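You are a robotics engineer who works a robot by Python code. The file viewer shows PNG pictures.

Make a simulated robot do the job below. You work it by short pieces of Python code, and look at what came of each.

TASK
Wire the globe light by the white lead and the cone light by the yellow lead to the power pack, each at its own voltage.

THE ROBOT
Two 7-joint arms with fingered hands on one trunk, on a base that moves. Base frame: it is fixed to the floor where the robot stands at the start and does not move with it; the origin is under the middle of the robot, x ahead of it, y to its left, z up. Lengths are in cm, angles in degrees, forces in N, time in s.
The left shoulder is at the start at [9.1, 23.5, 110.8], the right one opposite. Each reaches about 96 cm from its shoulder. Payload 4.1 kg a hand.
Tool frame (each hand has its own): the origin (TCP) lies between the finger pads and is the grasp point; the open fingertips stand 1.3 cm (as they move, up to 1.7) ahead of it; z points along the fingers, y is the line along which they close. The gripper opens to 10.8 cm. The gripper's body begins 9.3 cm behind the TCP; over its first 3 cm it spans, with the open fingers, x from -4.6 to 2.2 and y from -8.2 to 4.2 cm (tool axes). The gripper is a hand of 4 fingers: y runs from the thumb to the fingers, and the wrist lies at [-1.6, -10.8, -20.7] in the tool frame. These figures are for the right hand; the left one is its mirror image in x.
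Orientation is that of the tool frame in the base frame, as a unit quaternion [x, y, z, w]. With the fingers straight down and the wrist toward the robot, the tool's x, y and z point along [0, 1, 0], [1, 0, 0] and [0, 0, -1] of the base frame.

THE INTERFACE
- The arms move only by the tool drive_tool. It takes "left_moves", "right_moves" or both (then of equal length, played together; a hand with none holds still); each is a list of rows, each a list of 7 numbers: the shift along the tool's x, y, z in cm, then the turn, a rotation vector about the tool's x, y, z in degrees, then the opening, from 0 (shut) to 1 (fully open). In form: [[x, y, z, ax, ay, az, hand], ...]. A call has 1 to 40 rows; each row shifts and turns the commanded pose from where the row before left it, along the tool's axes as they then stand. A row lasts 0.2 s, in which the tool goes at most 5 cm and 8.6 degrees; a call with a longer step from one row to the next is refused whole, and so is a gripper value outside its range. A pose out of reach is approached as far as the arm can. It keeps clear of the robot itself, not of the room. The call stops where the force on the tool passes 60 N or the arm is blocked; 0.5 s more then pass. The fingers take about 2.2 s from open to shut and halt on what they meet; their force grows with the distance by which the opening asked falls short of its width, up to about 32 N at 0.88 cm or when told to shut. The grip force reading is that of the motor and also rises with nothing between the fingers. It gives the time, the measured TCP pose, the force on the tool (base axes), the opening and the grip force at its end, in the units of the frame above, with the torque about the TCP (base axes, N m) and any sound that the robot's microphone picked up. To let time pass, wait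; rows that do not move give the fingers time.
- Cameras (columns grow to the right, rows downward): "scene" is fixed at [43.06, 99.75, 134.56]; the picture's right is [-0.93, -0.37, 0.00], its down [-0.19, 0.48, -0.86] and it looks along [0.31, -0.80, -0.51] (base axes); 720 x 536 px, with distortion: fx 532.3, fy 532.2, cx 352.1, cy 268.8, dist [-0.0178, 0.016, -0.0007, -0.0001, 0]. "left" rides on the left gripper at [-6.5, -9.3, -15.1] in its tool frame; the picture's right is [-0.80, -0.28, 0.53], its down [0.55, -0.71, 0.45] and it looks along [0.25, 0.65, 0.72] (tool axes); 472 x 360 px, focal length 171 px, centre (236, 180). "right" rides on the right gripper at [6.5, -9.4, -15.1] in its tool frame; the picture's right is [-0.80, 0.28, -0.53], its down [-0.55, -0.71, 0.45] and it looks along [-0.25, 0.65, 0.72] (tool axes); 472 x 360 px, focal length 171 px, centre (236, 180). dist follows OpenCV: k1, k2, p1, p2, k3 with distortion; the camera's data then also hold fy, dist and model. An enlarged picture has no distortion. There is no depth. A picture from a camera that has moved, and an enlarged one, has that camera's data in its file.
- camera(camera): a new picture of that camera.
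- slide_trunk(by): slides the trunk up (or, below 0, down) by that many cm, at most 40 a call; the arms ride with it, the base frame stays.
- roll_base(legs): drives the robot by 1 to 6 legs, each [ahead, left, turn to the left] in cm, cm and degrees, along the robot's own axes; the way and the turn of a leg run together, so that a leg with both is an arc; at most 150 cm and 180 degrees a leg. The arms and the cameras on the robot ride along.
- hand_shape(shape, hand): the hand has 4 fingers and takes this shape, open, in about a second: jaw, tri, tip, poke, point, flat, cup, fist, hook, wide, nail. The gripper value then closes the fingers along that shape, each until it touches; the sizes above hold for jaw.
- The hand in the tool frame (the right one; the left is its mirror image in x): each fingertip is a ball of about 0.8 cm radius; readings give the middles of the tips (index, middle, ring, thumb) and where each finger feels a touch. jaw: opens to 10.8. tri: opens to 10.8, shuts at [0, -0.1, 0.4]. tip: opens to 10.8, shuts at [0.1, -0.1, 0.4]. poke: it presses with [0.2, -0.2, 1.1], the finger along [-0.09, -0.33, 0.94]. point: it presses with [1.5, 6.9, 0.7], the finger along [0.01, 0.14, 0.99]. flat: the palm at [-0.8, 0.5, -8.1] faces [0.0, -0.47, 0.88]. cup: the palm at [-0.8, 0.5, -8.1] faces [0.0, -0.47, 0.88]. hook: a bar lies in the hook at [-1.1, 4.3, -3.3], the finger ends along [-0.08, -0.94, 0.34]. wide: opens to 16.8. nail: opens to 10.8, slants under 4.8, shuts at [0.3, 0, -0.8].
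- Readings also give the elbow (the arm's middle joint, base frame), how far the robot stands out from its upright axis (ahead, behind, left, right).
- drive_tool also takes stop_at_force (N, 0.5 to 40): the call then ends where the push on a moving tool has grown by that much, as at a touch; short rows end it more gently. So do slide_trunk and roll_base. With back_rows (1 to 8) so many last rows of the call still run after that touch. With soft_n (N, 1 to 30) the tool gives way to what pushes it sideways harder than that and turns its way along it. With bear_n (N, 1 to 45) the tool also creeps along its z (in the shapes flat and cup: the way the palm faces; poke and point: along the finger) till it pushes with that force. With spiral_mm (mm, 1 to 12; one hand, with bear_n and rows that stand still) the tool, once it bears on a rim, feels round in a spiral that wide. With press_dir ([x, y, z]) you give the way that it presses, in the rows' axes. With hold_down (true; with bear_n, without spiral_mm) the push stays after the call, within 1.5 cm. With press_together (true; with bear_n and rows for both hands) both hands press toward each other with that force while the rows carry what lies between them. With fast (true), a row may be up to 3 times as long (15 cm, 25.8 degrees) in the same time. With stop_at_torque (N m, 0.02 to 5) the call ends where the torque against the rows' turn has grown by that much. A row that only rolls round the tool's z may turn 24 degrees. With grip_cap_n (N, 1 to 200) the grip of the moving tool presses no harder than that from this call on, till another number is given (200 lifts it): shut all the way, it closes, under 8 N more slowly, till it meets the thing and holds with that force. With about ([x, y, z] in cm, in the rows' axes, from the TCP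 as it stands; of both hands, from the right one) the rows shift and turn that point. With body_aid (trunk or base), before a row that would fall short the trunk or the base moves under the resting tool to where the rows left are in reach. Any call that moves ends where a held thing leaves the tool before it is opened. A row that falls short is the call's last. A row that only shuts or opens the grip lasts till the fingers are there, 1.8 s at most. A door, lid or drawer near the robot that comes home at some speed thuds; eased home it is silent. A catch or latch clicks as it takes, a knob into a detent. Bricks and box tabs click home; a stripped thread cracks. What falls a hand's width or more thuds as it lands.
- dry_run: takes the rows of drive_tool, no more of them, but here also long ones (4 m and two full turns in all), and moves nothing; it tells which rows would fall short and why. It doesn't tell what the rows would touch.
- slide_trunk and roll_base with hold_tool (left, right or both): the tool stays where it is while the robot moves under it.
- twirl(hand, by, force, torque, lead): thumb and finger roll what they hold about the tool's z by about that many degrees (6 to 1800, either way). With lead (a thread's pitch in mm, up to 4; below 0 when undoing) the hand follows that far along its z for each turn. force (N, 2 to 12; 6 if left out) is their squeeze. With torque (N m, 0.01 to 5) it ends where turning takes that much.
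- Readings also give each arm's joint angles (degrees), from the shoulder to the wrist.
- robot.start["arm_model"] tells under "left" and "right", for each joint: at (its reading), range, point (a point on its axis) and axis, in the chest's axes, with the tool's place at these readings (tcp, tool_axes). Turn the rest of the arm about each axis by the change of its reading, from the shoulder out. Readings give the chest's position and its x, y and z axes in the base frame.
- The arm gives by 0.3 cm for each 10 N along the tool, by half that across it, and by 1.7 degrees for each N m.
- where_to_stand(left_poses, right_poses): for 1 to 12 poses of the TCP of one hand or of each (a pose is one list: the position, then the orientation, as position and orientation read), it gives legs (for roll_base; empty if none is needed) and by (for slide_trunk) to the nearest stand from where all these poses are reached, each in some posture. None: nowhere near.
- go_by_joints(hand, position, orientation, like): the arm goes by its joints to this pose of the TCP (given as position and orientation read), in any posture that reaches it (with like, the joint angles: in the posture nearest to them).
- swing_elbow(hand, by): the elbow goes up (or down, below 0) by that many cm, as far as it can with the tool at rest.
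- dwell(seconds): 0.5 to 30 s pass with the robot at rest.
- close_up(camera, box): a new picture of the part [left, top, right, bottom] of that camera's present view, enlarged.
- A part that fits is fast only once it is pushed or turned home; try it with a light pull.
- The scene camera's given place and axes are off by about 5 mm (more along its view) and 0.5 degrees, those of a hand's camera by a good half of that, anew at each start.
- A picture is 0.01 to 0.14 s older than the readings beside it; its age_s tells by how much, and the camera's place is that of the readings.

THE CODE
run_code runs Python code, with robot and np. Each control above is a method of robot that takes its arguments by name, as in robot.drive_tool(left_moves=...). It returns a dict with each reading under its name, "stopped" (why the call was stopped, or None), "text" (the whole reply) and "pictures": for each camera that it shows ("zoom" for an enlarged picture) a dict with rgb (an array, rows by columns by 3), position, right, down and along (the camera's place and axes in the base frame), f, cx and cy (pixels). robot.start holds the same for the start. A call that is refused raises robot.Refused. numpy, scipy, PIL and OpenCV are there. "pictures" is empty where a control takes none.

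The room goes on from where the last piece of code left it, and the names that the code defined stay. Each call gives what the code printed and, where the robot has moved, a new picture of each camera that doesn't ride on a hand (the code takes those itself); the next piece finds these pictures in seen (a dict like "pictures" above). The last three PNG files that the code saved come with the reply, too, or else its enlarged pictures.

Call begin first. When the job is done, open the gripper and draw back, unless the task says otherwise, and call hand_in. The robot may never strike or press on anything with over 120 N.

Request:
begin()

```text
The code runs in /workdir/runs/start0.
clock: 0.0
left_position: [62.2, 25.65, 109.1]
left_orientation: [0.707, 0.707, -0.001, 0.0]
left_force: [0.4, -1.2, 1.4]
left_torque: [-0.03, -0.01, 0.02]
left_gripper_width: 10.74
left_gripper_force: 0.0
left_shape: jaw
left_fingertips: [[-0.9, 6.09, 0.46], [0.95, 6.09, 0.4], [2.77, 6.2, -0.01], [0.73, -6.1, 0.13]]
left_joint angles: [73.0, 69.5, -40.5, 121.7, 72.3, -95.0, 63.7]
left_elbow: [33.6, 52.72, 114.61]
right_position: [54.0, -27.76, 100.98]
right_orientation: [0.707, 0.707, 0.0, -0.001]
right_force: [-0.4, -0.1, 0.4]
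right_torque: [-0.03, 0.03, 0.01]
right_gripper_width: 10.77
right_gripper_force: 0.0
right_shape: jaw
right_fingertips: [[0.86, 6.09, 0.46], [-0.98, 6.2, 0.44], [-2.74, 6.17, -0.02], [-0.71, -6.08, 0.22]]
right_joint angles: [54.6, 73.8, -22.4, 119.1, -109.0, 94.0, -130.8]
right_elbow: [28.59, -56.64, 109.51]
trunk travel left (down, up): [-60.0, 34.0]
robot x, y, heading: [-0.06, 0.15, 0.0]
stands out: [70.5, 28.9, 60.2, 64.7]
chest position: [0.45, -0.06, 109.32]
chest axes: [[1.0, 0.0, -0.0038], [0.0, 1.0, 0.0002], [0.0038, -0.0002, 1.0]]
at 0 s; pictures: scene
```

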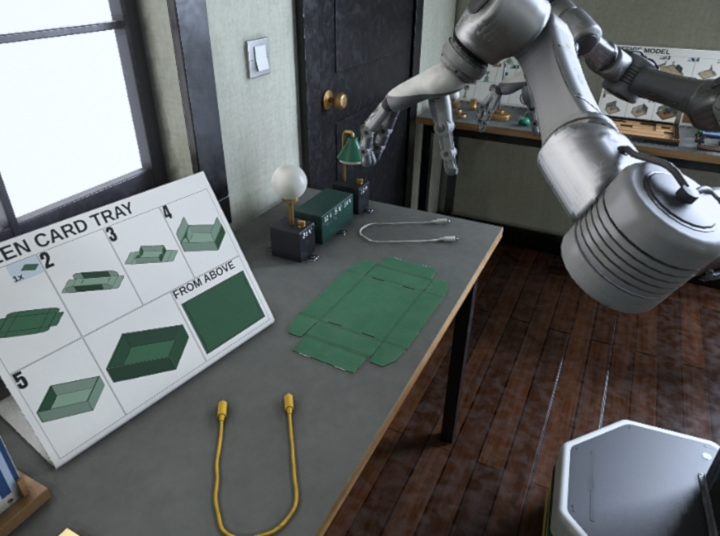

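```python
print(robot.start.keys())
print(robot.start["arm_model"])
from PIL import Image
def save(p,name,scale=1):
    im=Image.fromarray(np.asarray(p['rgb']).astype(np.uint8))
    if scale!=1: im=im.resize((int(im.width*scale),int(im.height*scale)),Image.LANCZOS)
    im.save(name)
r=robot.close_up(camera='scene',box=[255,120,475,280]); z1=r['pictures']['zoom']; save(z1,'z1.png')
print({k:v for k,v in z1.items() if k!='rgb'}, z1['rgb'].shape)
r=robot.camera(camera='left'); l1=r['pictures']['left']; save(l1,'l1.png',2)
r=robot.camera(camera='right'); r1=r['pictures']['right']; save(r1,'r1.png',2)
print(r['text'])
print({k:v for k,v in r1.items() if k!='rgb'})
```

```text
dict_keys(['stopped', 'text', 'clock', 'left_position', 'left_orientation', 'left_force', 'left_torque', 'left_gripper_width', 'left_gripper_force', 'left_shape', 'left_fingertips', 'left_joint angles', 'left_elbow', 'right_position', 'right_orientation', 'right_force', 'right_torque', 'right_gripper_width', 'right_gripper_force', 'right_shape', 'right_fingertips', 'right_joint angles', 'right_elbow', 'trunk travel left (down, up)', 'robot x, y, heading', 'stands out', 'chest position', 'chest axes', 'pictures', 'arm_model'])
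{'left': {'at': [72.95, 69.49, -40.5, 121.75, 72.28, -94.96, 63.7], 'range': [[-66.0, 170.0], [-23.0, 147.0], [-147.0, 147.0], [2.0, 144.0], [-164.0, 164.0], [-115.0, 115.0], [-172.0, 172.0]], 'point': [[6.58, 16.59, 0.05], [8.65, 23.49, 1.53], [15.37, 32.79, 2.27], [33.28, 52.73, 5.38], [39.18, 44.56, 9.83], [50.52, 27.4, 20.94], [53.86, 27.4, 16.57]], 'axis': [[0.0011, -0.9554, -0.2953], [0.2897, -0.2823, 0.9145], [-0.5844, -0.8089, -0.0646], [0.3883, -0.2088, -0.8976], [-0.2985, 0.893, -0.3368], [-0.7123, -0.4433, -0.5441], [-0.6071, 0.0001, 0.7947]], 'slides': [False, False, False, False, False, False, False], 'tcp': [61.48, 25.78, 0.32], 'tool_axes': [[-0.0002, 1.0, -0.0002], [1.0, 0.0002, 0.0066], [0.0066, -0.0002, -1.0]]}, 'right': {'at': [54.59, 73.76, -22.43, 119.07, -108.96, 94.0, -130.76], 'range': [[-66.0, 170.0], [-23.0, 147.0], [-147.0, 147.0], [2.0, 144.0], [-164.0, 164.0], [-115.0, 115.0], [-172.0, 172.0]], 'point': [[6.58, -16.54, 0.06], [8.35, -23.63, 0.94], [13.51, -33.87, 0.29], [28.05, -56.61, 0.31], [35.52, -50.52, 5.66], [42.26, -29.3, 12.78], [45.6, -29.29, 8.41]], 'axis': [[-0.0011, -0.9553, 0.2957], [-0.5764, -0.241, -0.7808], [0.4492, -0.8917, -0.0564], [-0.411, -0.2622, 0.8731], [0.4751, 0.7558, 0.4506], [-0.6023, 0.6526, -0.4597], [0.6068, 0.0002, -0.7948]], 'slides': [False, False, False, False, False, False, False], 'tcp': [53.21, -27.67, -7.85], 'tool_axes': [[-0.0004, 1.0, -0.0001], [1.0, 0.0004, 0.0063], [0.0063, -0.0001, -1.0]]}}
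{'position': array([ 43.06,  99.75, 134.56]), 'right': array([-0.9304, -0.3665,  0.    ]), 'down': array([-0.1875,  0.476 , -0.8592]), 'along': array([ 0.3149, -0.7994, -0.5116]), 'f': 1739.4, 'cx': 317.5, 'cy': 495.1, 'age_s': 0.132} (540, 720, 3)
taken
{'position': array([ 44.75, -21.13, 116.2 ]), 'right': array([ 0.2839, -0.7981,  0.5316]), 'down': array([-0.707 , -0.5486, -0.4462]), 'along': array([ 0.6478, -0.2491, -0.7199]), 'f': 170.7, 'cx': 236.0, 'cy': 180.0, 'age_s': 0.115}
at 0 s; pictures: z1.png, l1.png, r1.png
```

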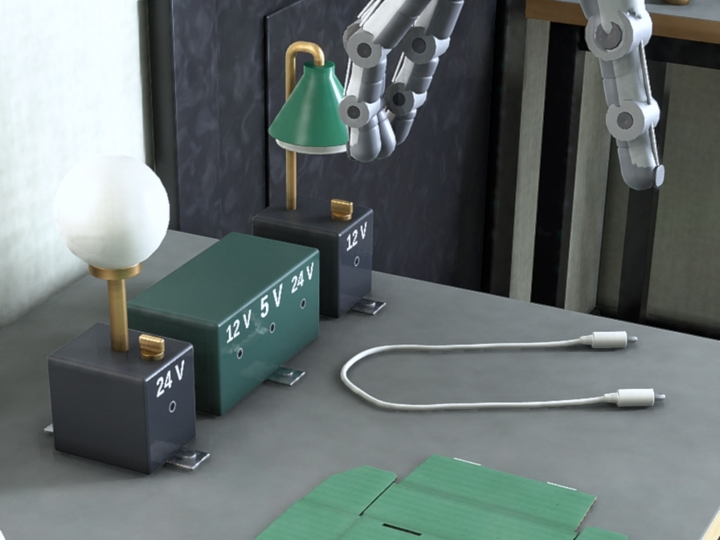

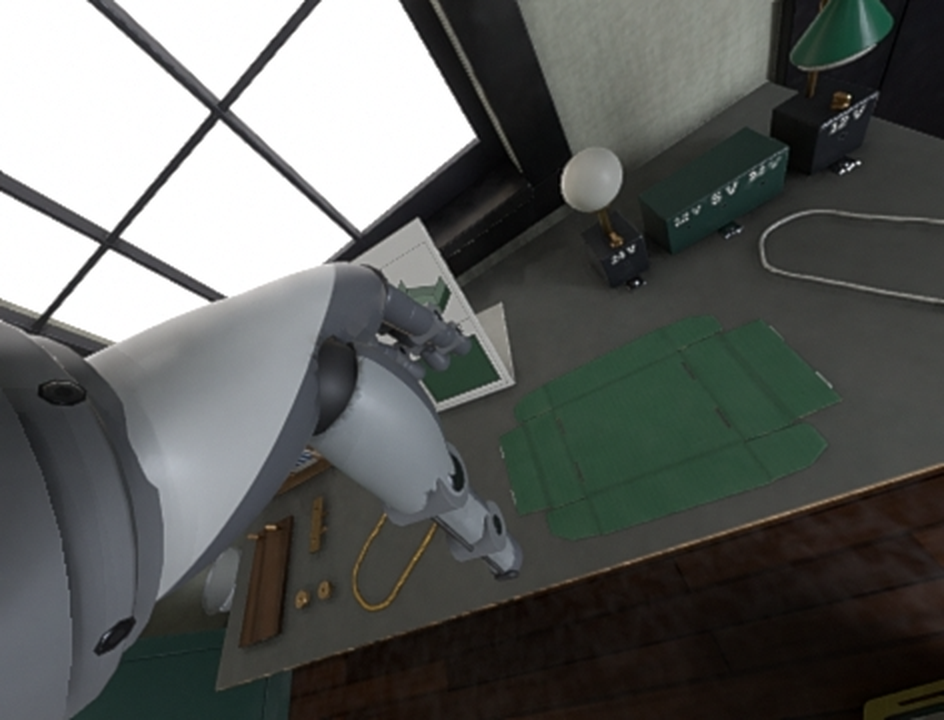

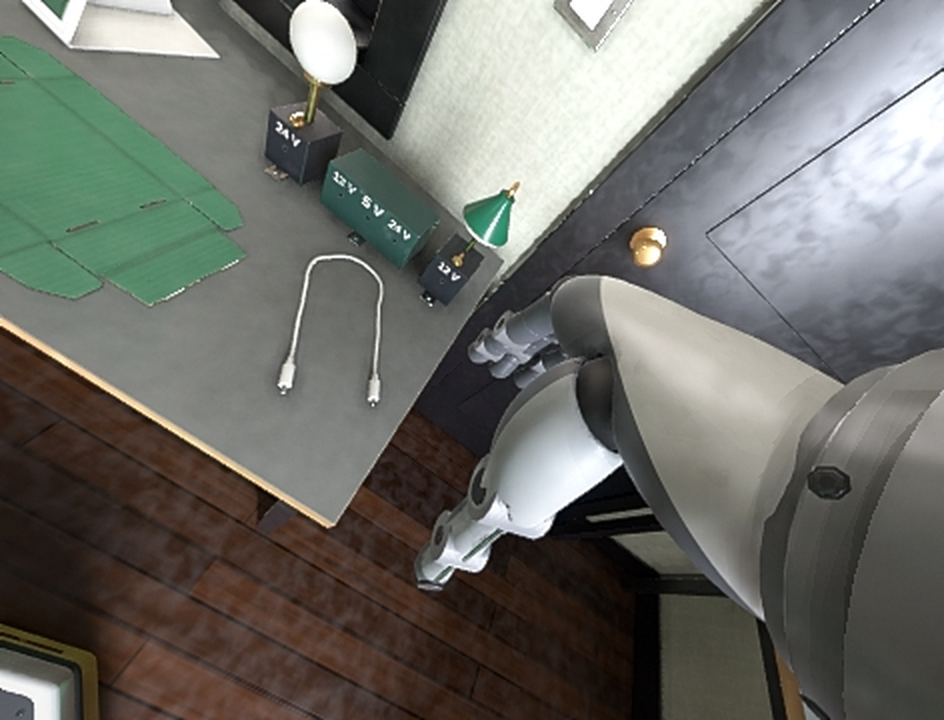

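```python
def zoom(cam,box,name=None):
    r=robot.close_up(camera=cam,box=[float(b) for b in box]); z=r['pictures']['zoom']
    if name: save(z,name)
    return z
za=zoom('scene',[265,190,385,280],'za.png')
zb=zoom('scene',[400,195,480,255],'zb.png')
zc=zoom('scene',[195,370,315,460],'zc.png')
for z in (za,zb,zc): print({k:v for k,v in z.items() if k!='rgb'}, z['rgb'].shape)
```

```text
{'position': array([ 43.06,  99.75, 134.56]), 'right': array([-0.9304, -0.3665,  0.    ]), 'down': array([-0.1875,  0.476 , -0.8592]), 'along': array([ 0.3149, -0.7994, -0.5116]), 'f': 3191.8, 'cx': 522.5, 'cy': 472.8, 'age_s': 0.132} (540, 720, 3)
{'position': array([ 43.06,  99.75, 134.56]), 'right': array([-0.9304, -0.3665,  0.    ]), 'down': array([-0.1875,  0.476 , -0.8592]), 'along': array([ 0.3149, -0.7994, -0.5116]), 'f': 4781.0, 'cx': -430.3, 'cy': 663.6, 'age_s': 0.132} (540, 720, 3)
{'position': array([ 43.06,  99.75, 134.56]), 'right': array([-0.9304, -0.3665,  0.    ]), 'down': array([-0.1875,  0.476 , -0.8592]), 'along': array([ 0.3149, -0.7994, -0.5116]), 'f': 3171.3, 'cx': 940.2, 'cy': -603.8, 'age_s': 0.132} (540, 720, 3)
at 0 s; pictures: za.png, zb.png, zc.png
```

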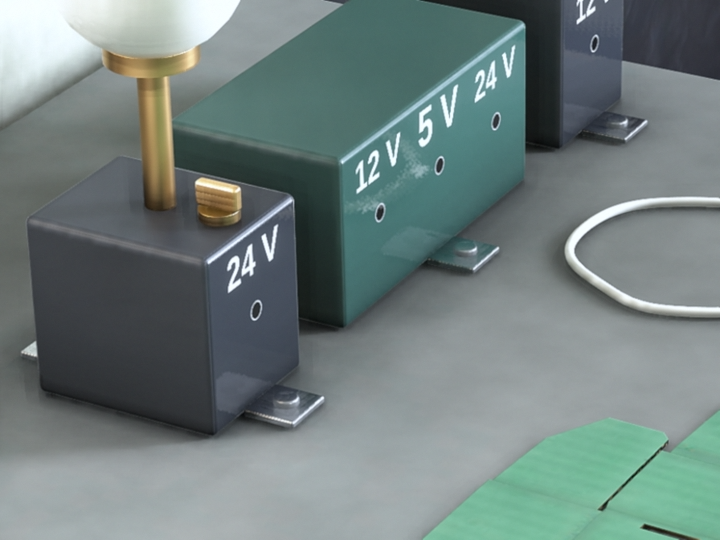

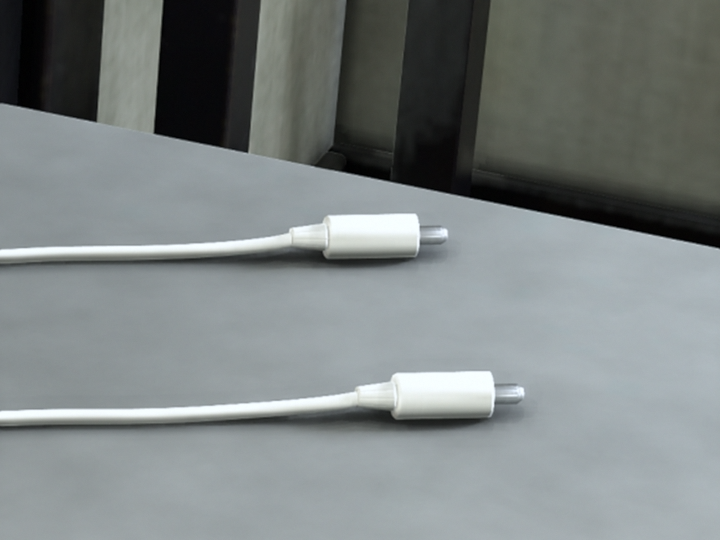

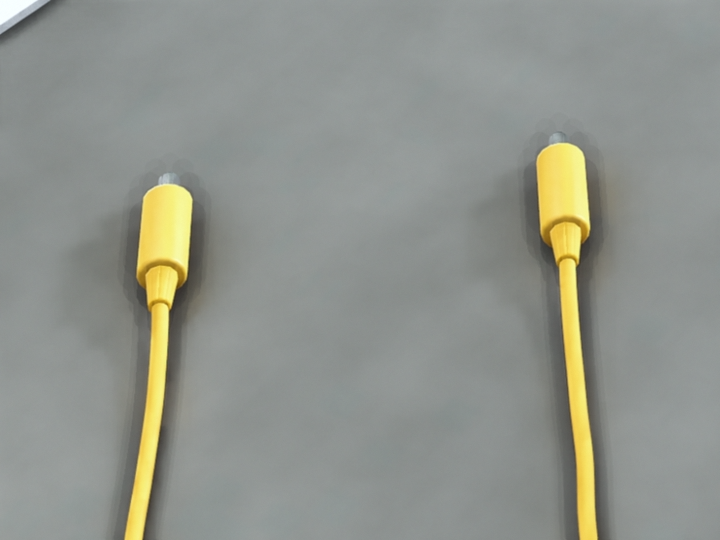

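```python
ra=zoom('right',[125,40,255,160],'ra.png')
rb=zoom('right',[115,150,215,225],'rb.png')
la=zoom('left',[280,35,450,160],'la.png')
for z in (ra,rb,la): print({k:v for k,v in z.items() if k!='rgb'}, z['rgb'].shape)
```

```text
{'position': array([ 44.75, -21.13, 116.2 ]), 'right': array([ 0.2839, -0.7981,  0.5316]), 'down': array([-0.707 , -0.5486, -0.4462]), 'along': array([ 0.6478, -0.2491, -0.7199]), 'f': 512.0, 'cx': 374.0, 'cy': 420.0, 'age_s': 0.115} (360, 472, 3)
{'position': array([ 44.75, -21.13, 116.2 ]), 'right': array([ 0.2839, -0.7981,  0.5316]), 'down': array([-0.707 , -0.5486, -0.4462]), 'along': array([ 0.6478, -0.2491, -0.7199]), 'f': 805.6, 'cx': 571.1, 'cy': 144.6, 'age_s': 0.115} (360, 472, 3)
{'position': array([ 53.06,  19.26, 124.14]), 'right': array([-0.2842, -0.7976, -0.532 ]), 'down': array([-0.7064,  0.5494, -0.4463]), 'along': array([ 0.6483,  0.2489, -0.7196]), 'f': 473.9, 'cx': -122.2, 'cy': 409.1, 'age_s': 0.13} (360, 472, 3)
at 0 s; pictures: ra.png, rb.png, la.png
```

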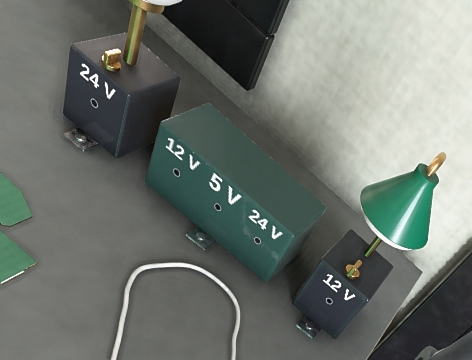

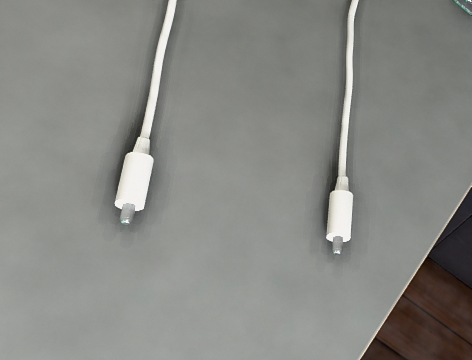

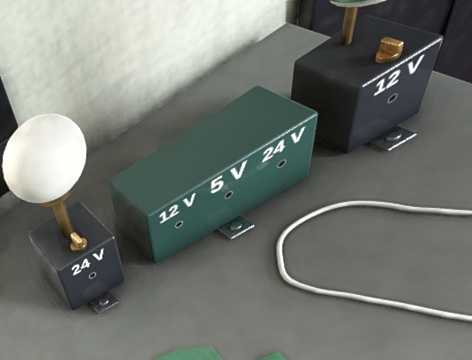

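```python
np.set_printoptions(precision=2,suppress=True,linewidth=150)
from scipy.spatial.transform import Rotation as Rot
def ray(p,u,v):
    d=p['right']*(u-p['cx'])/p['f']+p['down']*(v-p['cy'])/p.get('fy',p['f'])+p['along']
    return np.array(p['position'],float),d/np.linalg.norm(d)
def tri(obs):
    A=np.zeros((3,3));b=np.zeros(3)
    R=[ray(*o) for o in obs]
    for o,d in R:
        M=np.eye(3)-np.outer(d,d);A+=M;b+=M@o
    x=np.linalg.solve(A,b)
    return x,np.array([np.linalg.norm(np.cross(x-o,d)) for o,d in R])
def onz(p,u,v,z):
    o,d=ray(p,u,v); return o+d*(z-o[2])/d[2]
def proj(p,X):
    q=np.array(X,float)-p['position']; 
    return np.array([p['cx']+p['f']*(q@p['right'])/(q@p['along']),p['cy']+p.get('fy',p['f'])*(q@p['down'])/(q@p['along'])])
S={}
for n,a,b,c in [('globe',(256,309.5),(94,103),(92.5,275)),('p12',(380,212.5),(176.5,173),(178.5,224.5)),('p5',(439.5,165),(218,207),(228.5,195)),('p24',(496.5,121),(257,240.5),(281.5,163.5)),('cone',(594.5,43.5),(329,301),(392.5,98))]:
    x,e=tri([(za,*a),(ra,*b),(la,*c)]);S[n]=x;print(n,x,e, tri([(ra,*b),(la,*c)]))
for n,a,b in [('w1tip',(524,393),(126,222)),('w1back',(394,396),(140,156)),('w2tip',(447,235),(337,253)),('w2back',(326,237),(342,193))]:
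    print(n,tri([(zb,*a),(rb,*b)]))
print('globe bottom corners', tri([(za,217,434),(la,71,311)]), tri([(za,299,362),(ra,116,157)]))
print('pack bottom corners', tri([(za,343,327),(la,154,263),(ra,146,183)]), tri([(za,525,180),(ra,269,282),(la,307,180)]))
print('pack top corners', tri([(za,339,161),(la,148,218),(ra,160,123)]), tri([(za,526,22),(ra,298,232),(la,318,112)]))
```

```text
globe [91.27  5.15 79.27] [0.53 0.2  0.42] (array([91.17,  5.07, 79.74]), array([0.14, 0.14]))
p12 [90.44 -4.4  79.11] [0.56 0.19 0.44] (array([90.38, -4.43, 79.56]), array([0.15, 0.15]))
p5 [90.   -9.45 79.09] [0.6  0.24 0.44] (array([89.89, -9.45, 79.61]), array([0.12, 0.12]))
p24 [ 89.51 -14.47  79.05] [0.63 0.22 0.5 ] (array([ 89.39, -14.44,  79.6 ]), array([0.17, 0.17]))
cone [ 88.71 -24.13  78.9 ] [0.68 0.24 0.52] (array([ 88.55, -24.03,  79.52]), array([0.16, 0.16]))
w1tip (array([ 61.09, -15.72,  75.16]), array([0.09, 0.09]))
w1back (array([ 64.32, -14.23,  75.21]), array([0.13, 0.13]))
w2tip (array([ 65.31, -25.13,  74.96]), array([0.17, 0.17]))
w2back (array([ 68.54, -23.63,  75.04]), array([0.22, 0.22]))
globe bottom corners (array([91.65,  8.35, 75.38]), array([0.48, 0.48])) (array([90.99,  2.19, 75.34]), array([0.33, 0.33]))
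pack bottom corners (array([90.94, -1.58, 75.22]), array([0.54, 0.45, 0.15])) (array([ 89.5 , -17.51,  74.89]), array([0.62, 0.49, 0.15]))
pack top corners (array([90.72, -1.49, 82.54]), array([0.5 , 0.37, 0.21])) (array([ 89.48, -17.48,  82.63]), array([0.9 , 0.6 , 0.35]))
at 0 s; pictures: none, as the robot has not moved
```

```python
for n,uv in [('y1tip',(170,175)),('y1front',(167,197)),('y1back',(161,277)),('y2tip',(558,134)),('y2back',(566,233))]:
    print(n,onz(zc,*uv,75.2))
sc=robot.start['pictures']['scene']
for uv in [(503,228),(325,530),(298,188),(291,331),(355,372),(449,283),(390,258),(275,321),(55,468)]:
    print(uv,onz(sc,*uv,74.6))
def hold(hand,g,n=1,**k):
    return robot.drive_tool(**{hand+'_moves':[[0,0,0,0,0,0,g]]*n},**k)
for sh in ['tip','nail']:
    r=robot.hand_shape(shape=sh,hand='left'); print(sh,r['left_gripper_width'],r['left_fingertips'])
    for g in [0.4,0.25,0.13]:
        r=hold('left',g); print(g,r['left_gripper_width'],r['left_fingertips'],r['left_gripper_force'])
    zoom('scene',[330,40,490,200],f'{sh}.png')
print(r['text'])
save(robot.camera(camera='left')['pictures']['left'],'l.png',2)
```

```text
y1tip [83.71 51.   75.2 ]
y1front [83.34 51.69 75.2 ]
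y1back [81.94 54.09 75.2 ]
y2tip [75.05 45.98 75.2 ]
y2back [73.23 49.05 75.2 ]
(503, 228) [ 51.87 -26.67  74.6 ]
(325, 530) [60.42 64.6  74.6 ]
(298, 188) [111.95 -31.51  74.6 ]
(291, 331) [82.23 31.   74.6 ]
(355, 372) [67.24 37.06 74.6 ]
(449, 283) [58.82  4.02 74.6 ]
(390, 258) [73.69 -1.58 74.6 ]
(275, 321) [86.46 29.35 74.6 ]
(55, 468) [98.04 69.76 74.6 ]
tip 10.27 [[-0.03, 6.08, 0.29], [0.93, -0.38, -4.47], [2.67, -0.66, -5.72], [0.73, -6.1, 0.13]]
0.4 4.27 [[0.03, 2.85, 0.47], [0.94, -0.37, -5.06], [2.67, -0.67, -6.04], [0.23, -3.05, 0.37]] 0.0
0.25 2.52 [[-0.03, 2.17, 0.45], [0.91, -0.44, -5.17], [2.72, -0.76, -5.95], [0.09, -2.17, 0.32]] 0.0
0.13 1.22 [[-0.06, 1.18, 0.42], [0.91, -0.44, -5.17], [2.72, -0.75, -6.04], [-0.02, -1.42, 0.38]] 0.1
nail 10.34 [[-0.05, 5.68, 0.41], [0.91, -0.44, -5.17], [2.72, -0.75, -6.04], [0.76, -6.01, 0.19]]
0.4 4.51 [[-0.11, 2.83, -0.77], [0.99, -0.47, -5.14], [2.72, -0.83, -6.04], [0.18, -3.14, -0.83]] 0.0
0.25 2.62 [[-0.14, 2.03, -0.76], [0.99, -0.47, -5.14], [2.72, -0.83, -6.04], [-0.08, -2.14, -0.93]] 0.0
0.13 1.35 [[-0.21, 1.37, -0.67], [0.96, -0.41, -5.11], [2.72, -0.83, -6.04], [-0.08, -1.47, -0.83]] 0.0
clock: 11.2
left_position: [62.19, 25.68, 109.15]
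left_orientation: [0.707, 0.707, -0.001, 0.0]
left_force: [-0.4, -0.7, -0.3]
left_mean force: [-0.29, -0.1, -0.05]
left_torque: [0.02, -0.01, 0.0]
left_gripper_width: 1.35
left_gripper_force: 0.0
left_shape: nail
left_fingertips: [[-0.21, 1.37, -0.67], [0.96, -0.41, -5.11], [2.72, -0.83, -6.04], [-0.08, -1.47, -0.83]]
left_joint angles: [72.9, 69.6, -40.4, 121.9, 72.4, -95.0, 63.7]
left_elbow: [33.37, 52.7, 114.57]
right_position: [53.98, -27.72, 100.99]
right_orientation: [0.707, 0.707, 0.0, -0.001]
right_force: [0.4, 0.7, 0.4]
right_mean force: [-0.06, 0.05, 0.23]
right_torque: [-0.01, 0.03, 0.0]
right_gripper_width: 10.77
right_gripper_force: 0.1
right_shape: jaw
right_fingertips: [[0.86, 6.09, 0.46], [-0.98, 6.2, 0.44], [-2.74, 6.17, -0.02], [-0.71, -6.08, 0.22]]
right_joint angles: [54.7, 73.7, -22.5, 119.1, -108.9, 94.1, -130.7]
right_elbow: [28.59, -56.64, 109.51]
left joints allow a turn about the tool's z of: [200.0, -150.0]
trunk travel left (down, up): [-60.0, 34.0]
robot x, y, heading: [-0.06, 0.15, 0.0]
stands out: [67.9, 28.9, 60.2, 64.7]
chest position: [0.45, -0.06, 109.32]
chest axes: [[1.0, 0.0, -0.0038], [0.0, 1.0, 0.0002], [0.0038, -0.0002, 1.0]]
at 11 s; pictures: scene, tip.png, nail.png, l.png
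```

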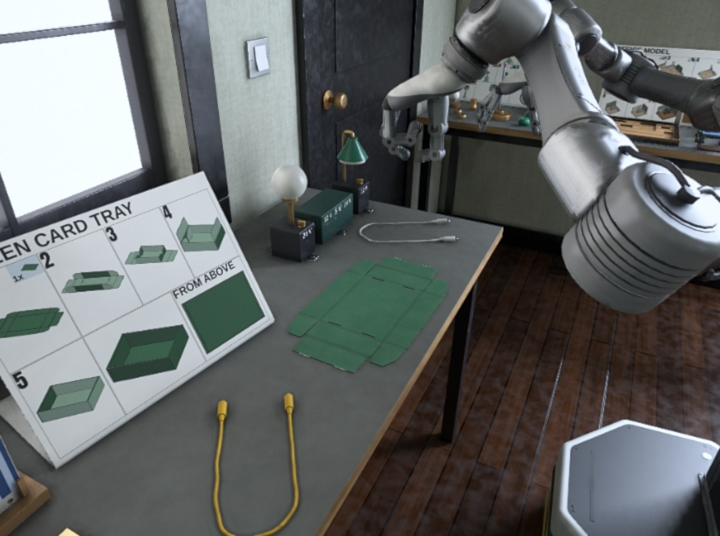

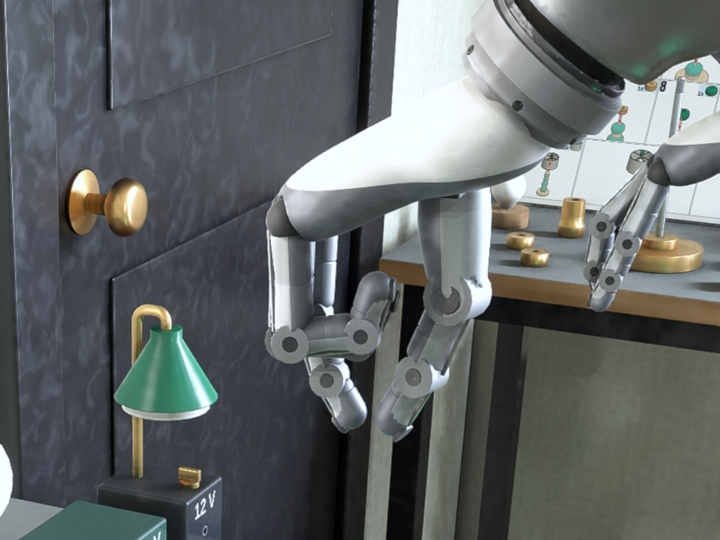

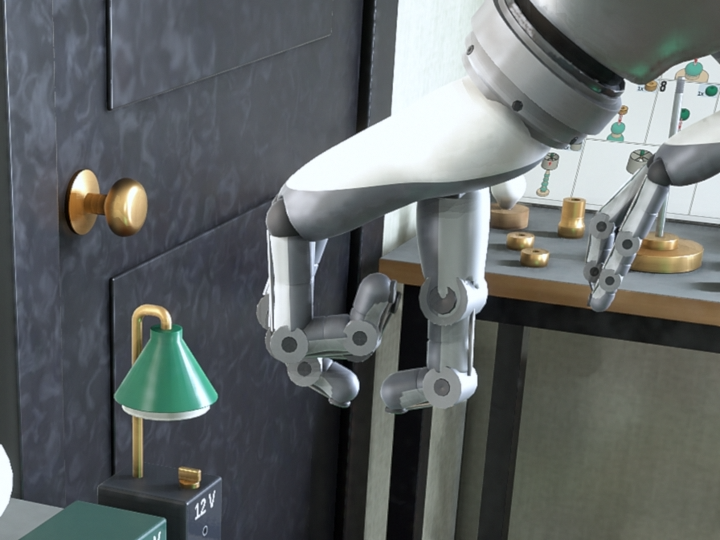

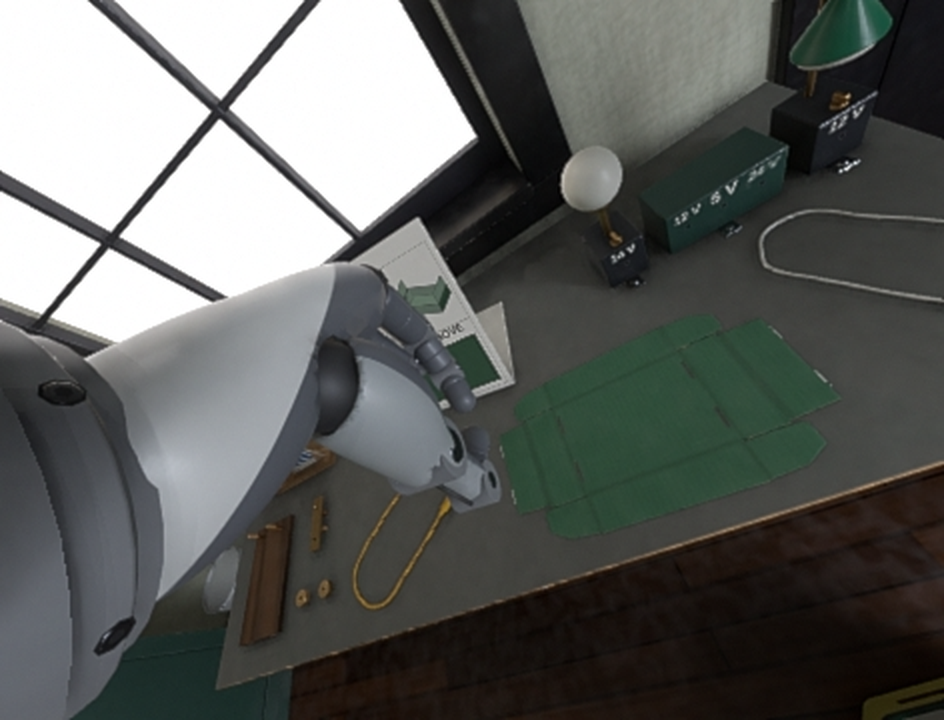

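```python
AM=robot.start['arm_model']
from scipy.optimize import least_squares
last=r
def fk(hand,q,full=False):
    m=AM[hand]; R=np.eye(3); t=np.zeros(3); pts=[]
    for i in range(7):
        a=np.array(m['axis'][i]);a=a/np.linalg.norm(a);p=np.array(m['point'][i])
        pts.append(R@p+t)
        Ri=Rot.from_rotvec(a*np.radians(q[i]-m['at'][i])).as_matrix()
        t=R@(p-Ri@p)+t; R=R@Ri
    P=R@np.array(m['tcp'])+t; RR=R@np.array(m['tool_axes']).T
    return (P,RR,np.array(pts)) if full else (P,RR)
def grasp_R(hand,az,tilt):
    p=np.array([np.cos(np.radians(az)),np.sin(np.radians(az)),0]);up=np.array([0,0,1.]);t=np.radians(tilt)
    z=-up*np.cos(t)+p*np.sin(t); x=(p*np.cos(t)+up*np.sin(t))*(1 if hand=='right' else -1)
    return np.column_stack([x,np.cross(z,x),z])
def ik(hand,P,R,q0,chest,w=0.002,qref=None):
    rg=np.array(AM[hand]['range']); mid=rg.mean(1); half=(rg[:,1]-rg[:,0])/2
    def f(q):
        p,r=fk(hand,q)
        return np.r_[p+chest-P,20*Rot.from_matrix(r@R.T).as_rotvec(),w*(q-q0),0.15*((q-mid)/half)**3]
    s=least_squares(f,np.clip(q0,rg[:,0]+1,rg[:,1]-1),bounds=(rg[:,0],rg[:,1]))
    return s.x,np.linalg.norm(s.fun[:6])
q=np.array(last['left_joint angles'])
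for chest in [np.array([0.45,0,109.3]),np.array([15,-25,109.3]),np.array([15,-25,100.])]:
    print('chest',chest); q=np.array(last['left_joint angles'])
    for n,P,az in [('w1',[63,-15,76],205),('w2',[67,-24.5,76],205),('mid',[70,-15,90],270),('mid2',[75,-15,85],320),('p24',[88,-14.4,79.3],355),('cone',[87.3,-24,79.3],355),('p12',[89,-4.4,79.3],355),('globe',[90,5.1,79.3],355)]:
        q,e=ik('left',np.array(P),grasp_R('left',az,35),q,chest)
        print(n,q.round(0),round(e,2),'elbow',fk('left',q,True)[2][3]+chest)
print('globe',tri([(z1,114,210),(la,45,158)]))
print('cone rim',tri([(z1,311,140),(ra,393,222)]), 'top',tri([(z1,319,64),(ra,428,169)]))
print('knobs',tri([(za,218,183),(ra,113,55),(la,78,238)]),tri([(z1,341,203),(ra,353,268),(la,391,42)]))
```

```text
chest [  0.45   0.   109.3 ]
w1 [ 62.  10. -45.  62.  90. -69.  -7.] 0.0 elbow [43.18 21.4  93.15]
w2 [ 78.  -9. -37.  21.  91. -65. -25.] 1.66 elbow [ 42.36   6.75 101.27]
mid [121. -23. 147.  60. -64. -59. -20.] 5.66 elbow [ 36.3   -3.29 118.35]
mid2 [  94.  -23.  146.    2. -164.  -67.  110.] 7.55 elbow [ 39.71   1.02 104.52]
p24 [  83.  -23.  123.    2. -164.  -60.  148.] 7.21 elbow [39.77  3.28 99.5 ]
cone [  87.  -23.  135.    2. -164.  -52.  141.] 12.57 elbow [ 39.73   2.57 100.72]
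p12 [  83.  -20.  123.    7. -164.  -60.  145.] 3.93 elbow [40.74  4.7  99.73]
globe [  82.  -14.  124.    7. -164.  -60.  141.] 1.67 elbow [42.61  8.36 99.66]
chest [ 15.  -25.  109.3]
w1 [ 35.  47. -39. 113.  97. -69.  -0.] 0.0 elbow [44.76 23.2  89.71]
w2 [ 45.  36. -46. 103.  92. -67.   4.] 0.0 elbow [50.8  15.78 89.47]
mid [ 30.  39. -26. 137.  40. -84.  77.] 0.0 elbow [43.26 19.81 84.86]
mid2 [  28.   13.  -37.  123.  -14. -108.  101.] 0.0 elbow [42.97  3.91 77.41]
p24 [  41.   -1.  -29.   78.  -29. -105.  125.] 0.0 elbow [48.58 -6.83 81.75]
cone [  46.  -11.  -31.   67.  -32. -105.  131.] 0.0 elbow [ 48.79 -13.64  84.2 ]
p12 [ 36.   2. -18.  83. -32. -98. 114.] 0.0 elbow [47.14 -3.28 80.05]
globe [ 34.   7.  -9.  85. -29. -92. 106.] 0.0 elbow [46.73  0.57 79.7 ]
chest [ 15. -25. 100.]
w1 [ 41.  50. -34. 118. 103. -73.   8.] 0.0 elbow [46.81 24.2  84.33]
w2 [ 51.  39. -43. 109.  97. -70.  13.] 0.0 elbow [53.05 16.83 84.68]
mid [ 45.  50. -28. 139.  54. -84.  89.] 0.0 elbow [48.28 23.87 86.1 ]
mid2 [  58.   41.  -57.  134.   25. -115.  141.] 0.0 elbow [54.87 16.58 88.16]
p24 [  73.   31.  -74.   97.   36. -115.  168.] 0.0 elbow [60.22  7.21 93.57]
cone [  79.   19.  -77.   88.   41. -115.  172.] 0.49 elbow [61.51 -1.32 94.86]
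p12 [  69.   43.  -73.  102.   35. -109.  164.] 0.0 elbow [57.44 15.28 94.25]
globe [  63.   52.  -67.  103.   31. -102.  156.] 0.0 elbow [53.63 21.23 93.65]
globe (array([95.35,  4.33, 92.66]), array([0.59, 0.59]))
cone rim (array([ 92.79, -24.51,  88.38]), array([0.53, 0.53])) top (array([ 91.92, -24.01,  94.95]), array([0.7, 0.7]))
knobs (array([92.65,  4.89, 84.07]), array([0.46, 0.15, 0.39])) (array([ 90.05, -24.15,  83.66]), array([0.59, 0.18, 0.71]))
at 11 s; pictures: none, as the robot has not moved
```

```python
def dirv(az): return np.array([np.cos(np.radians(az)),np.sin(np.radians(az)),0])
def ins_R(hand,az,tilt,roll):
    # roll>0 brings the wrist over the plug line
    s=-1 if hand=='left' else 1
    return Rot.from_rotvec(dirv(az)*np.radians(roll*s)).as_matrix()@grasp_R(hand,az,tilt)
print(ins_R('left',0,35,34)@np.array([1.6,-10.8,-20.7]), ins_R('right',0,35,34)@np.array([-1.6,-10.8,-20.7]))
for chest in [np.array([12,-20,109.3]),np.array([15,-30,109.3]),np.array([15,-30,120.])]:
  for roll in (20,35):
    print('chest',chest,'roll',roll); q=np.array(last['left_joint angles'])
    for n,P,az,ro in [('w1',[63,-15,76],205,0),('mid',[70,-15,90],270,0),('mid2',[75,-15,85],320,roll),('p24',[88,-14.4,79.3],355,roll),('cone',[87.3,-24,79.3],355,roll),('globe',[90,5.1,79.3],355,roll)]:
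        q,e=ik('left',np.array(P),ins_R('left',az,35,ro),q,chest)
        print(n,q.round(0),round(e,2),'elbow',fk('left',q,True)[2][3]+chest)
```

```text
[-13.18   0.02  19.34] [-13.18  -0.02  19.34]
chest [ 12.  -20.  109.3] roll 20
w1 [ 41.  40. -42. 106.  94. -69.   2.] 0.0 elbow [45.43 23.89 89.23]
mid [ 36.  32. -31. 130.  35. -86.  77.] 0.0 elbow [43.96 19.93 84.54]
mid2 [  39.   19.  -37.  118.   17. -108.  122.] 0.0 elbow [46.16 11.52 82.81]
p24 [  48.    5.  -35.   78.   -1. -102.  142.] 0.0 elbow [49.54  1.07 85.39]
cone [  53.   -6.  -36.   67.   -5. -101.  147.] 0.0 elbow [49.56 -6.51 87.46]
globe [ 40.  16. -18.  84.   0. -96. 124.] 0.0 elbow [47.21 10.34 83.54]
chest [ 12.  -20.  109.3] roll 35
w1 [ 41.  40. -42. 106.  94. -69.   2.] 0.0 elbow [45.43 23.89 89.23]
mid [ 36.  32. -31. 130.  35. -86.  77.] 0.0 elbow [43.96 19.93 84.54]
mid2 [  41.   26.  -34.  117.   37. -103.  131.] 0.0 elbow [47.02 15.47 85.17]
p24 [ 47.  11. -34.  85.  14. -98. 150.] 0.0 elbow [49.55  5.31 85.31]
cone [ 50.  -0. -34.  76.   7. -97. 152.] 0.0 elbow [49.61 -2.81 86.2 ]
globe [ 40.  22. -17.  87.  18. -94. 131.] 0.0 elbow [46.93 14.16 84.5 ]
chest [ 15.  -30.  109.3] roll 20
w1 [ 32.  51. -34. 112. 101. -73.  -6.] 0.0 elbow [42.55 20.5  90.35]
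mid [ 25.  43. -19. 137.  47. -82.  72.] 0.0 elbow [40.27 17.86 85.35]
mid2 [  32.   33.  -32.  129.   25. -106.  122.] 0.0 elbow [44.83 11.39 83.59]
p24 [  40.   16.  -32.   94.    3. -105.  138.] 0.0 elbow [49.73 -0.56 82.85]
cone [  42.    2.  -31.   86.   -8. -107.  138.] 0.0 elbow [49.66 -9.87 82.43]
globe [ 34.  23. -11.  91.   5. -95. 117.] 0.0 elbow [46.82  6.03 82.32]
chest [ 15.  -30.  109.3] roll 35
w1 [ 32.  51. -34. 112. 101. -73.  -6.] 0.0 elbow [42.55 20.5  90.35]
mid [ 25.  43. -19. 137.  47. -82.  72.] 0.0 elbow [40.27 17.86 85.35]
mid2 [ 34.  40. -28. 127.  46. -98. 130.] 0.0 elbow [45.01 15.05 86.63]
p24 [ 40.  23. -32.  99.  21. -99. 148.] 0.0 elbow [49.48  4.43 84.14]
cone [  42.   10.  -32.   94.   10. -103.  149.] 0.0 elbow [50.16 -4.66 82.73]
globe [ 34.  33. -14.  92.  27. -92. 127.] 0.0 elbow [46.11 11.67 84.93]
chest [ 15. -30. 120.] roll 20
w1 [ 28.  45. -39. 101.  96. -69. -17.] 0.0 elbow [41.16 17.89 96.75]
mid [ 13.  29. -17. 130.  35. -78.  55.] 0.0 elbow [33.45 11.18 87.72]
mid2 [ 16.  13. -22. 118.   4. -96.  98.] 0.0 elbow [35.89  0.45 84.84]
p24 [ 31.   3. -21.  81. -15. -89. 129.] 0.0 elbow [44.04 -7.24 88.42]
cone [ 34.  -4. -27.  75. -19. -91. 136.] 0.0 elbow [ 44.85 -12.62  89.61]
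globe [ 29.  17.  -9.  80.  -3. -81. 116.] 0.0 elbow [43.8   2.8  89.52]
chest [ 15. -30. 120.] roll 35
w1 [ 28.  45. -39. 101.  96. -69. -17.] 0.0 elbow [41.16 17.89 96.75]
mid [ 13.  29. -17. 130.  35. -78.  55.] 0.0 elbow [33.45 11.18 87.72]
mid2 [ 20.  20. -20. 117.  25. -97. 107.] 0.0 elbow [38.09  5.04 86.96]
p24 [ 30.   8. -20.  86.   2. -87. 133.] 0.0 elbow [44.   -3.61 88.48]
cone [ 32.   0. -25.  82.  -4. -88. 139.] 0.0 elbow [44.57 -9.57 88.94]
globe [ 29.  22.  -7.  81.  15. -81. 118.] 0.0 elbow [43.9   5.75 90.61]
at 11 s; pictures: none, as the robot has not moved
```

```python
print('far table',onz(sc,420,120,75),onz(sc,715,165,75),'leg',onz(sc,447,442,0))
ST={'r':last,'g':{'left':0.13,'right':1.0}}
def upd(r):
    ST['r']=r
    if r.get('stopped'): print('STOPPED:',r['stopped'])
    return r
def pose(hand):
    r=ST['r']; return np.array(r[hand+'_position'],float),Rot.from_quat(r[hand+'_orientation']).as_matrix()
def rows_to(hand,wps,g=None,ds=3.0,da=6.0,start=None):
    P,R=start if start is not None else pose(hand); rows=[]
    if g is None: g=ST['g'][hand]
    for P1,R1 in wps:
        P1=P if P1 is None else np.array(P1,float); R1=R if R1 is None else R1
        rv=Rot.from_matrix(R.T@R1).as_rotvec()
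        n=int(max(1,np.ceil(np.linalg.norm(P1-P)/ds),np.ceil(np.degrees(np.linalg.norm(rv))/da)))
        Rk=R
        for k in range(n):
            rows.append([float(v) for v in np.r_[Rk.T@((P1-P)/n),np.degrees(rv/n),g]])
            Rk=Rk@Rot.from_rotvec(rv/n).as_matrix()
        P,R=P1,R1
    return rows
def show(hand='left'):
    r=ST['r'];P,R=pose(hand)
    print(hand,'P',P,'F',r.get(hand+'_mean force',r[hand+'_force']),'w',r[hand+'_gripper_width'],'gf',r[hand+'_gripper_force'],'q',r[hand+'_joint angles'],'elb',r[hand+'_elbow'])
def go(hand,wps,g=None,ds=3.0,da=6.0,quiet=False,**k):
    rows=rows_to(hand,wps,g,ds,da)
    if g is not None: ST['g'][hand]=g
    for i in range(0,len(rows),40):
        r=upd(robot.drive_tool(**{hand+'_moves':rows[i:i+40]},**k))
        if r.get('stopped'): break
    if not quiet: show(hand)
    return r
def dry(hand,wps,ds=30,da=45):
    r=robot.dry_run(**{hand+'_moves':rows_to(hand,wps,None,ds,da)}); print(r['text'])
def grip(hand,g,n=1,**k):
    ST['g'][hand]=g; r=upd(hold(hand,g,n,**k)); show(hand); return r
def cam(c,name=None,scale=2):
    p=robot.camera(camera=c)['pictures'][c]
    if name: save(p,name,scale)
    return p
upd(robot.hand_shape(shape='tip',hand='left'))
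grip('left',0.3)
go('right',[([46,-36,102],None)])
upd(robot.slide_trunk(by=10))
r=upd(robot.roll_base(legs=[[14,-27,0]])); print(r['text'])
```

```text
far table [  97.63 -115.17   75.  ] [ -5.91 -97.98  75.  ] leg [ 58.03 -20.97   0.  ]
left P [ 62.19  25.68 109.15] F [-0.16, 0.09, -0.12] w 3.26 gf 0.1 q [72.9, 69.6, -40.4, 121.9, 72.4, -95.0, 63.7] elb [33.62, 52.96, 114.49]
right P [ 45.95 -36.17 102.19] F [-0.2, -0.4, 0.2] w 10.77 gf 0.1 q [19.4, 96.8, 6.6, 124.2, -93.5, 78.0, -138.7] elb [12.8, -61.56, 115.18]
clock: 20.7
left_position: [76.46, -1.62, 119.25]
left_orientation: [0.708, 0.706, -0.001, -0.001]
left_force: [-0.3, -0.1, 0.4]
left_torque: [0.02, 0.03, 0.03]
left_gripper_width: 3.29
left_gripper_force: 0.1
left_shape: tip
left_fingertips: [[0.03, 2.26, 0.44], [0.96, -0.41, -5.11], [2.72, -0.83, -6.04], [0.17, -2.48, 0.24]]
left_joint angles: [72.8, 69.4, -40.3, 121.8, 72.3, -95.1, 63.7]
left_elbow: [48.06, 25.28, 124.6]
right_position: [59.89, -63.37, 112.08]
right_orientation: [0.708, 0.706, 0.0, -0.002]
right_force: [-0.4, -0.2, 0.7]
right_torque: [-0.01, -0.02, -0.04]
right_gripper_width: 10.77
right_gripper_force: 0.1
right_shape: jaw
right_fingertips: [[0.86, 6.09, 0.46], [-0.98, 6.2, 0.44], [-2.74, 6.17, -0.02], [-0.71, -6.08, 0.22]]
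right_joint angles: [19.0, 96.0, 6.8, 124.4, -94.2, 78.4, -138.6]
right_elbow: [26.88, -88.97, 125.23]
trunk travel left (down, up): [-70.1, 23.9]
robot x, y, heading: [13.93, -27.29, -0.3]
stands out: [67.4, 28.9, 60.1, 69.1]
chest position: [14.57, -27.3, 119.37]
chest axes: [[1.0, -0.0015, -0.0037], [0.0015, 1.0, 0.0013], [0.0037, -0.0013, 1.0]]
at 21 s; pictures: scene
```

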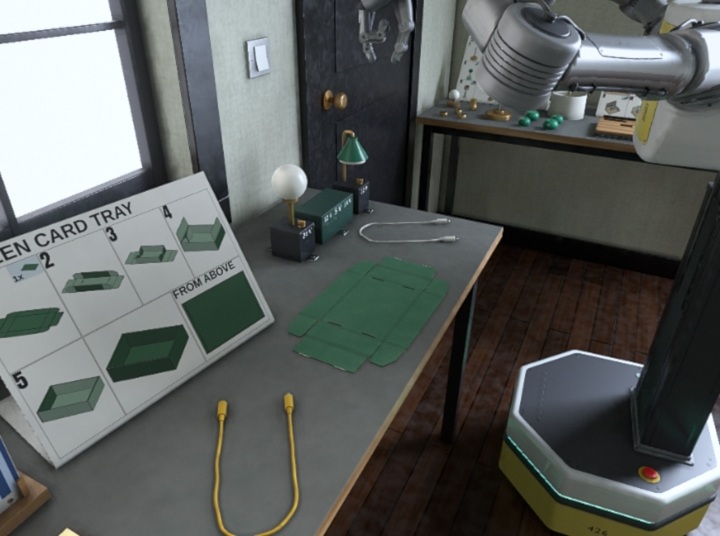

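```python
TILT=30
G=lambda az,t=TILT,ro=0: ins_R('left',az,t,ro)
dry('left',[([68,-15,100],G(240)),([67.5,-24,86],G(205)),([67.5,-24,76],G(205)),([67.5,-24,90],G(205)),([66,-5,92],G(270)),([75,6,85],G(355)),([90,5,79.3],G(355)),([80,-14,79.3],G(355)),([88,-14.4,79.3],G(355)),([82,-24,79.3],G(355)),([87.3,-24,79.3],G(355))])
go('left',[([68,-15,100],G(240)),([67.5,-24,86],G(205))])
h1=cam('left','h1.png')
```

```text
every row is in reach
left fingertips at the last pose, as now bent (base frame): [[87.7, -21.6, 78.9], [84.0, -24.0, 83.2], [81.9, -24.2, 83.1], [87.1, -26.3, 78.9]]
left P [ 67.37 -23.84  85.8 ] F [0.1, 0.1, -0.8] w 3.29 gf 0.1 q [46.5, 41.8, -49.5, 106.6, 91.9, -63.1, 2.7] elb [50.08, 16.31, 102.07]
at 24 s; pictures: scene, h1.png
```

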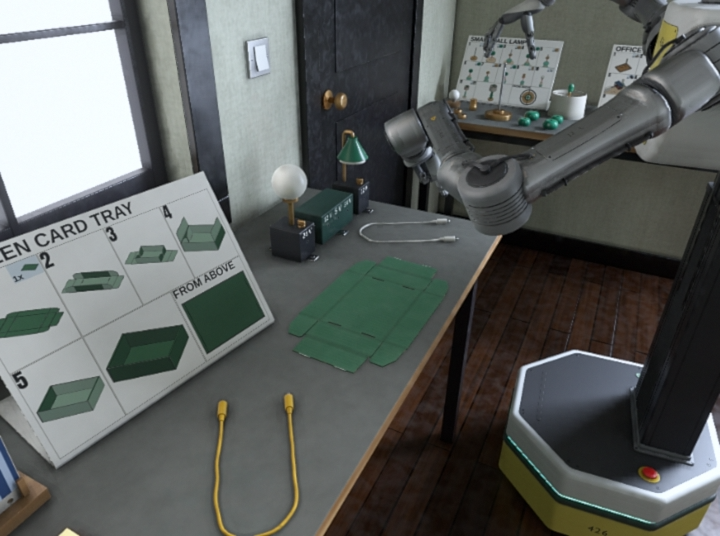

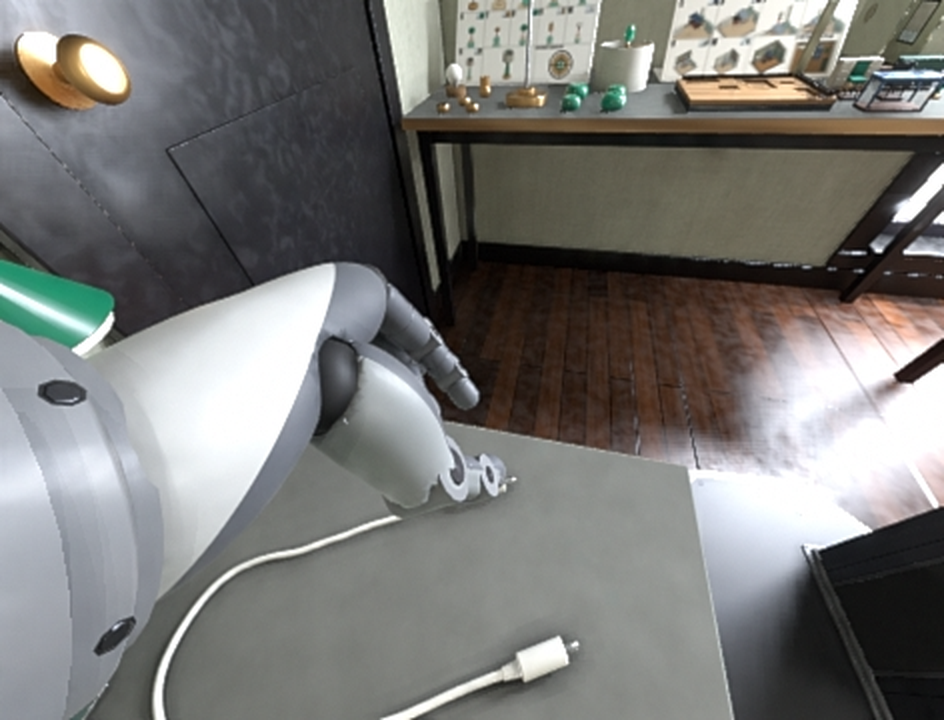

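```python
def zat(c,X,half,name=None,p=None):
    p=p or (sc if c=='scene' else cam(c))
    u,v=proj(p,X); W,H=(720,536) if c=='scene' else (472,360)
    hw=half*W/H
    u=np.clip(u,hw,W-hw); v=np.clip(v,half,H-half)
    z=zoom(c,[u-hw,v-half,u+hw,v+half])
    if name: save(z,name,1 if c=='scene' else 2)
    return z
W2=np.array([67.2,-24.3,75.3])
go('left',[([70,-30,84],G(205))])
a1=zat('left',W2,30,'a1.png')
go('left',[([72,-19,83],G(205))])
a2=zat('left',W2,30,'a2.png')
go('left',[([72,-19,78],G(205))])
r=go('left',[([72,-19,74.5],None)],ds=0.15,stop_at_force=2.0); print(r['text'])
Pt,Rt=pose('left')
go('left',[(Pt+[0,0,4],None)])
```

```text
left P [ 70.32 -30.07  84.1 ] F [0.6, -1.3, 0.0] w 3.29 gf 0.1 q [50.4, 32.6, -52.5, 97.1, 88.2, -61.9, 3.1] elb [52.99, 10.57, 100.71]
left P [ 71.74 -19.02  82.99] F [-0.6, -0.2, 0.7] w 3.29 gf 0.0 q [46.0, 42.2, -47.5, 95.6, 97.5, -65.1, -9.8] elb [50.05, 17.06, 102.05]
left P [ 71.98 -18.94  78.07] F [0.1, 0.7, -0.3] w 3.29 gf 0.1 q [44.2, 38.8, -48.7, 89.2, 96.8, -64.5, -15.9] elb [49.62, 15.31, 100.08]
STOPPED: stopped in row 6 (left hand): the force on the tool changed by as much as was asked; the commanded pose now lies on the row's line, as far along as the tool got
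left P [ 72.16 -19.01  77.43] F [0.0, 0.7, 0.0] w 3.34 gf 0.1 q [44.1, 38.3, -48.8, 88.1, 96.6, -64.4, -16.7] elb [49.65, 14.62, 99.63]
clock: 29.2
left_position: [72.16, -19.01, 77.43]
left_orientation: [0.943, 0.207, -0.253, 0.057]
left_force: [0.0, 0.7, 0.0]
left_torque: [-0.03, -0.02, 0.02]
left_gripper_width: 3.34
left_gripper_force: 0.1
left_shape: tip
left_fingertips: [[0.03, 2.26, 0.44], [0.96, -0.41, -5.11], [2.72, -0.83, -6.04], [0.17, -2.48, 0.24]]
left_joint angles: [44.1, 38.3, -48.8, 88.1, 96.6, -64.4, -16.7]
left_elbow: [49.65, 14.62, 99.63]
right_position: [59.86, -63.35, 112.26]
right_orientation: [0.708, 0.706, 0.001, -0.001]
right_force: [0.0, -0.4, -0.1]
right_torque: [0.0, 0.01, 0.01]
right_gripper_width: 10.77
right_gripper_force: 0.2
right_shape: jaw
right_fingertips: [[0.86, 6.09, 0.46], [-0.98, 6.2, 0.44], [-2.74, 6.17, -0.02], [-0.71, -6.08, 0.22]]
right_joint angles: [19.0, 96.1, 6.9, 124.5, -94.2, 78.4, -138.5]
right_elbow: [27.03, -88.84, 125.44]
left joints allow a turn about the tool's z of: [70.0, -200.0]
trunk travel left (down, up): [-70.1, 23.9]
robot x, y, heading: [13.92, -27.28, -0.3]
stands out: [69.4, 28.9, 50.4, 69.1]
chest position: [14.54, -27.25, 119.36]
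chest axes: [[1.0, -0.0013, -0.0034], [0.0013, 1.0, 0.001], [0.0034, -0.001, 1.0]]
stopped in row 6 (left hand): the force on the tool changed by as much as was asked; the commanded pose now lies on the row's line, as far along as the tool got
left P [ 72.18 -19.    81.41] F [-0.4, -0.2, -0.4] w 3.34 gf 0.1 q [45.6, 40.5, -47.5, 92.6, 97.3, -65.9, -12.3] elb [49.97, 16.08, 101.09]
at 30 s; pictures: scene, a1.png, a2.png
```

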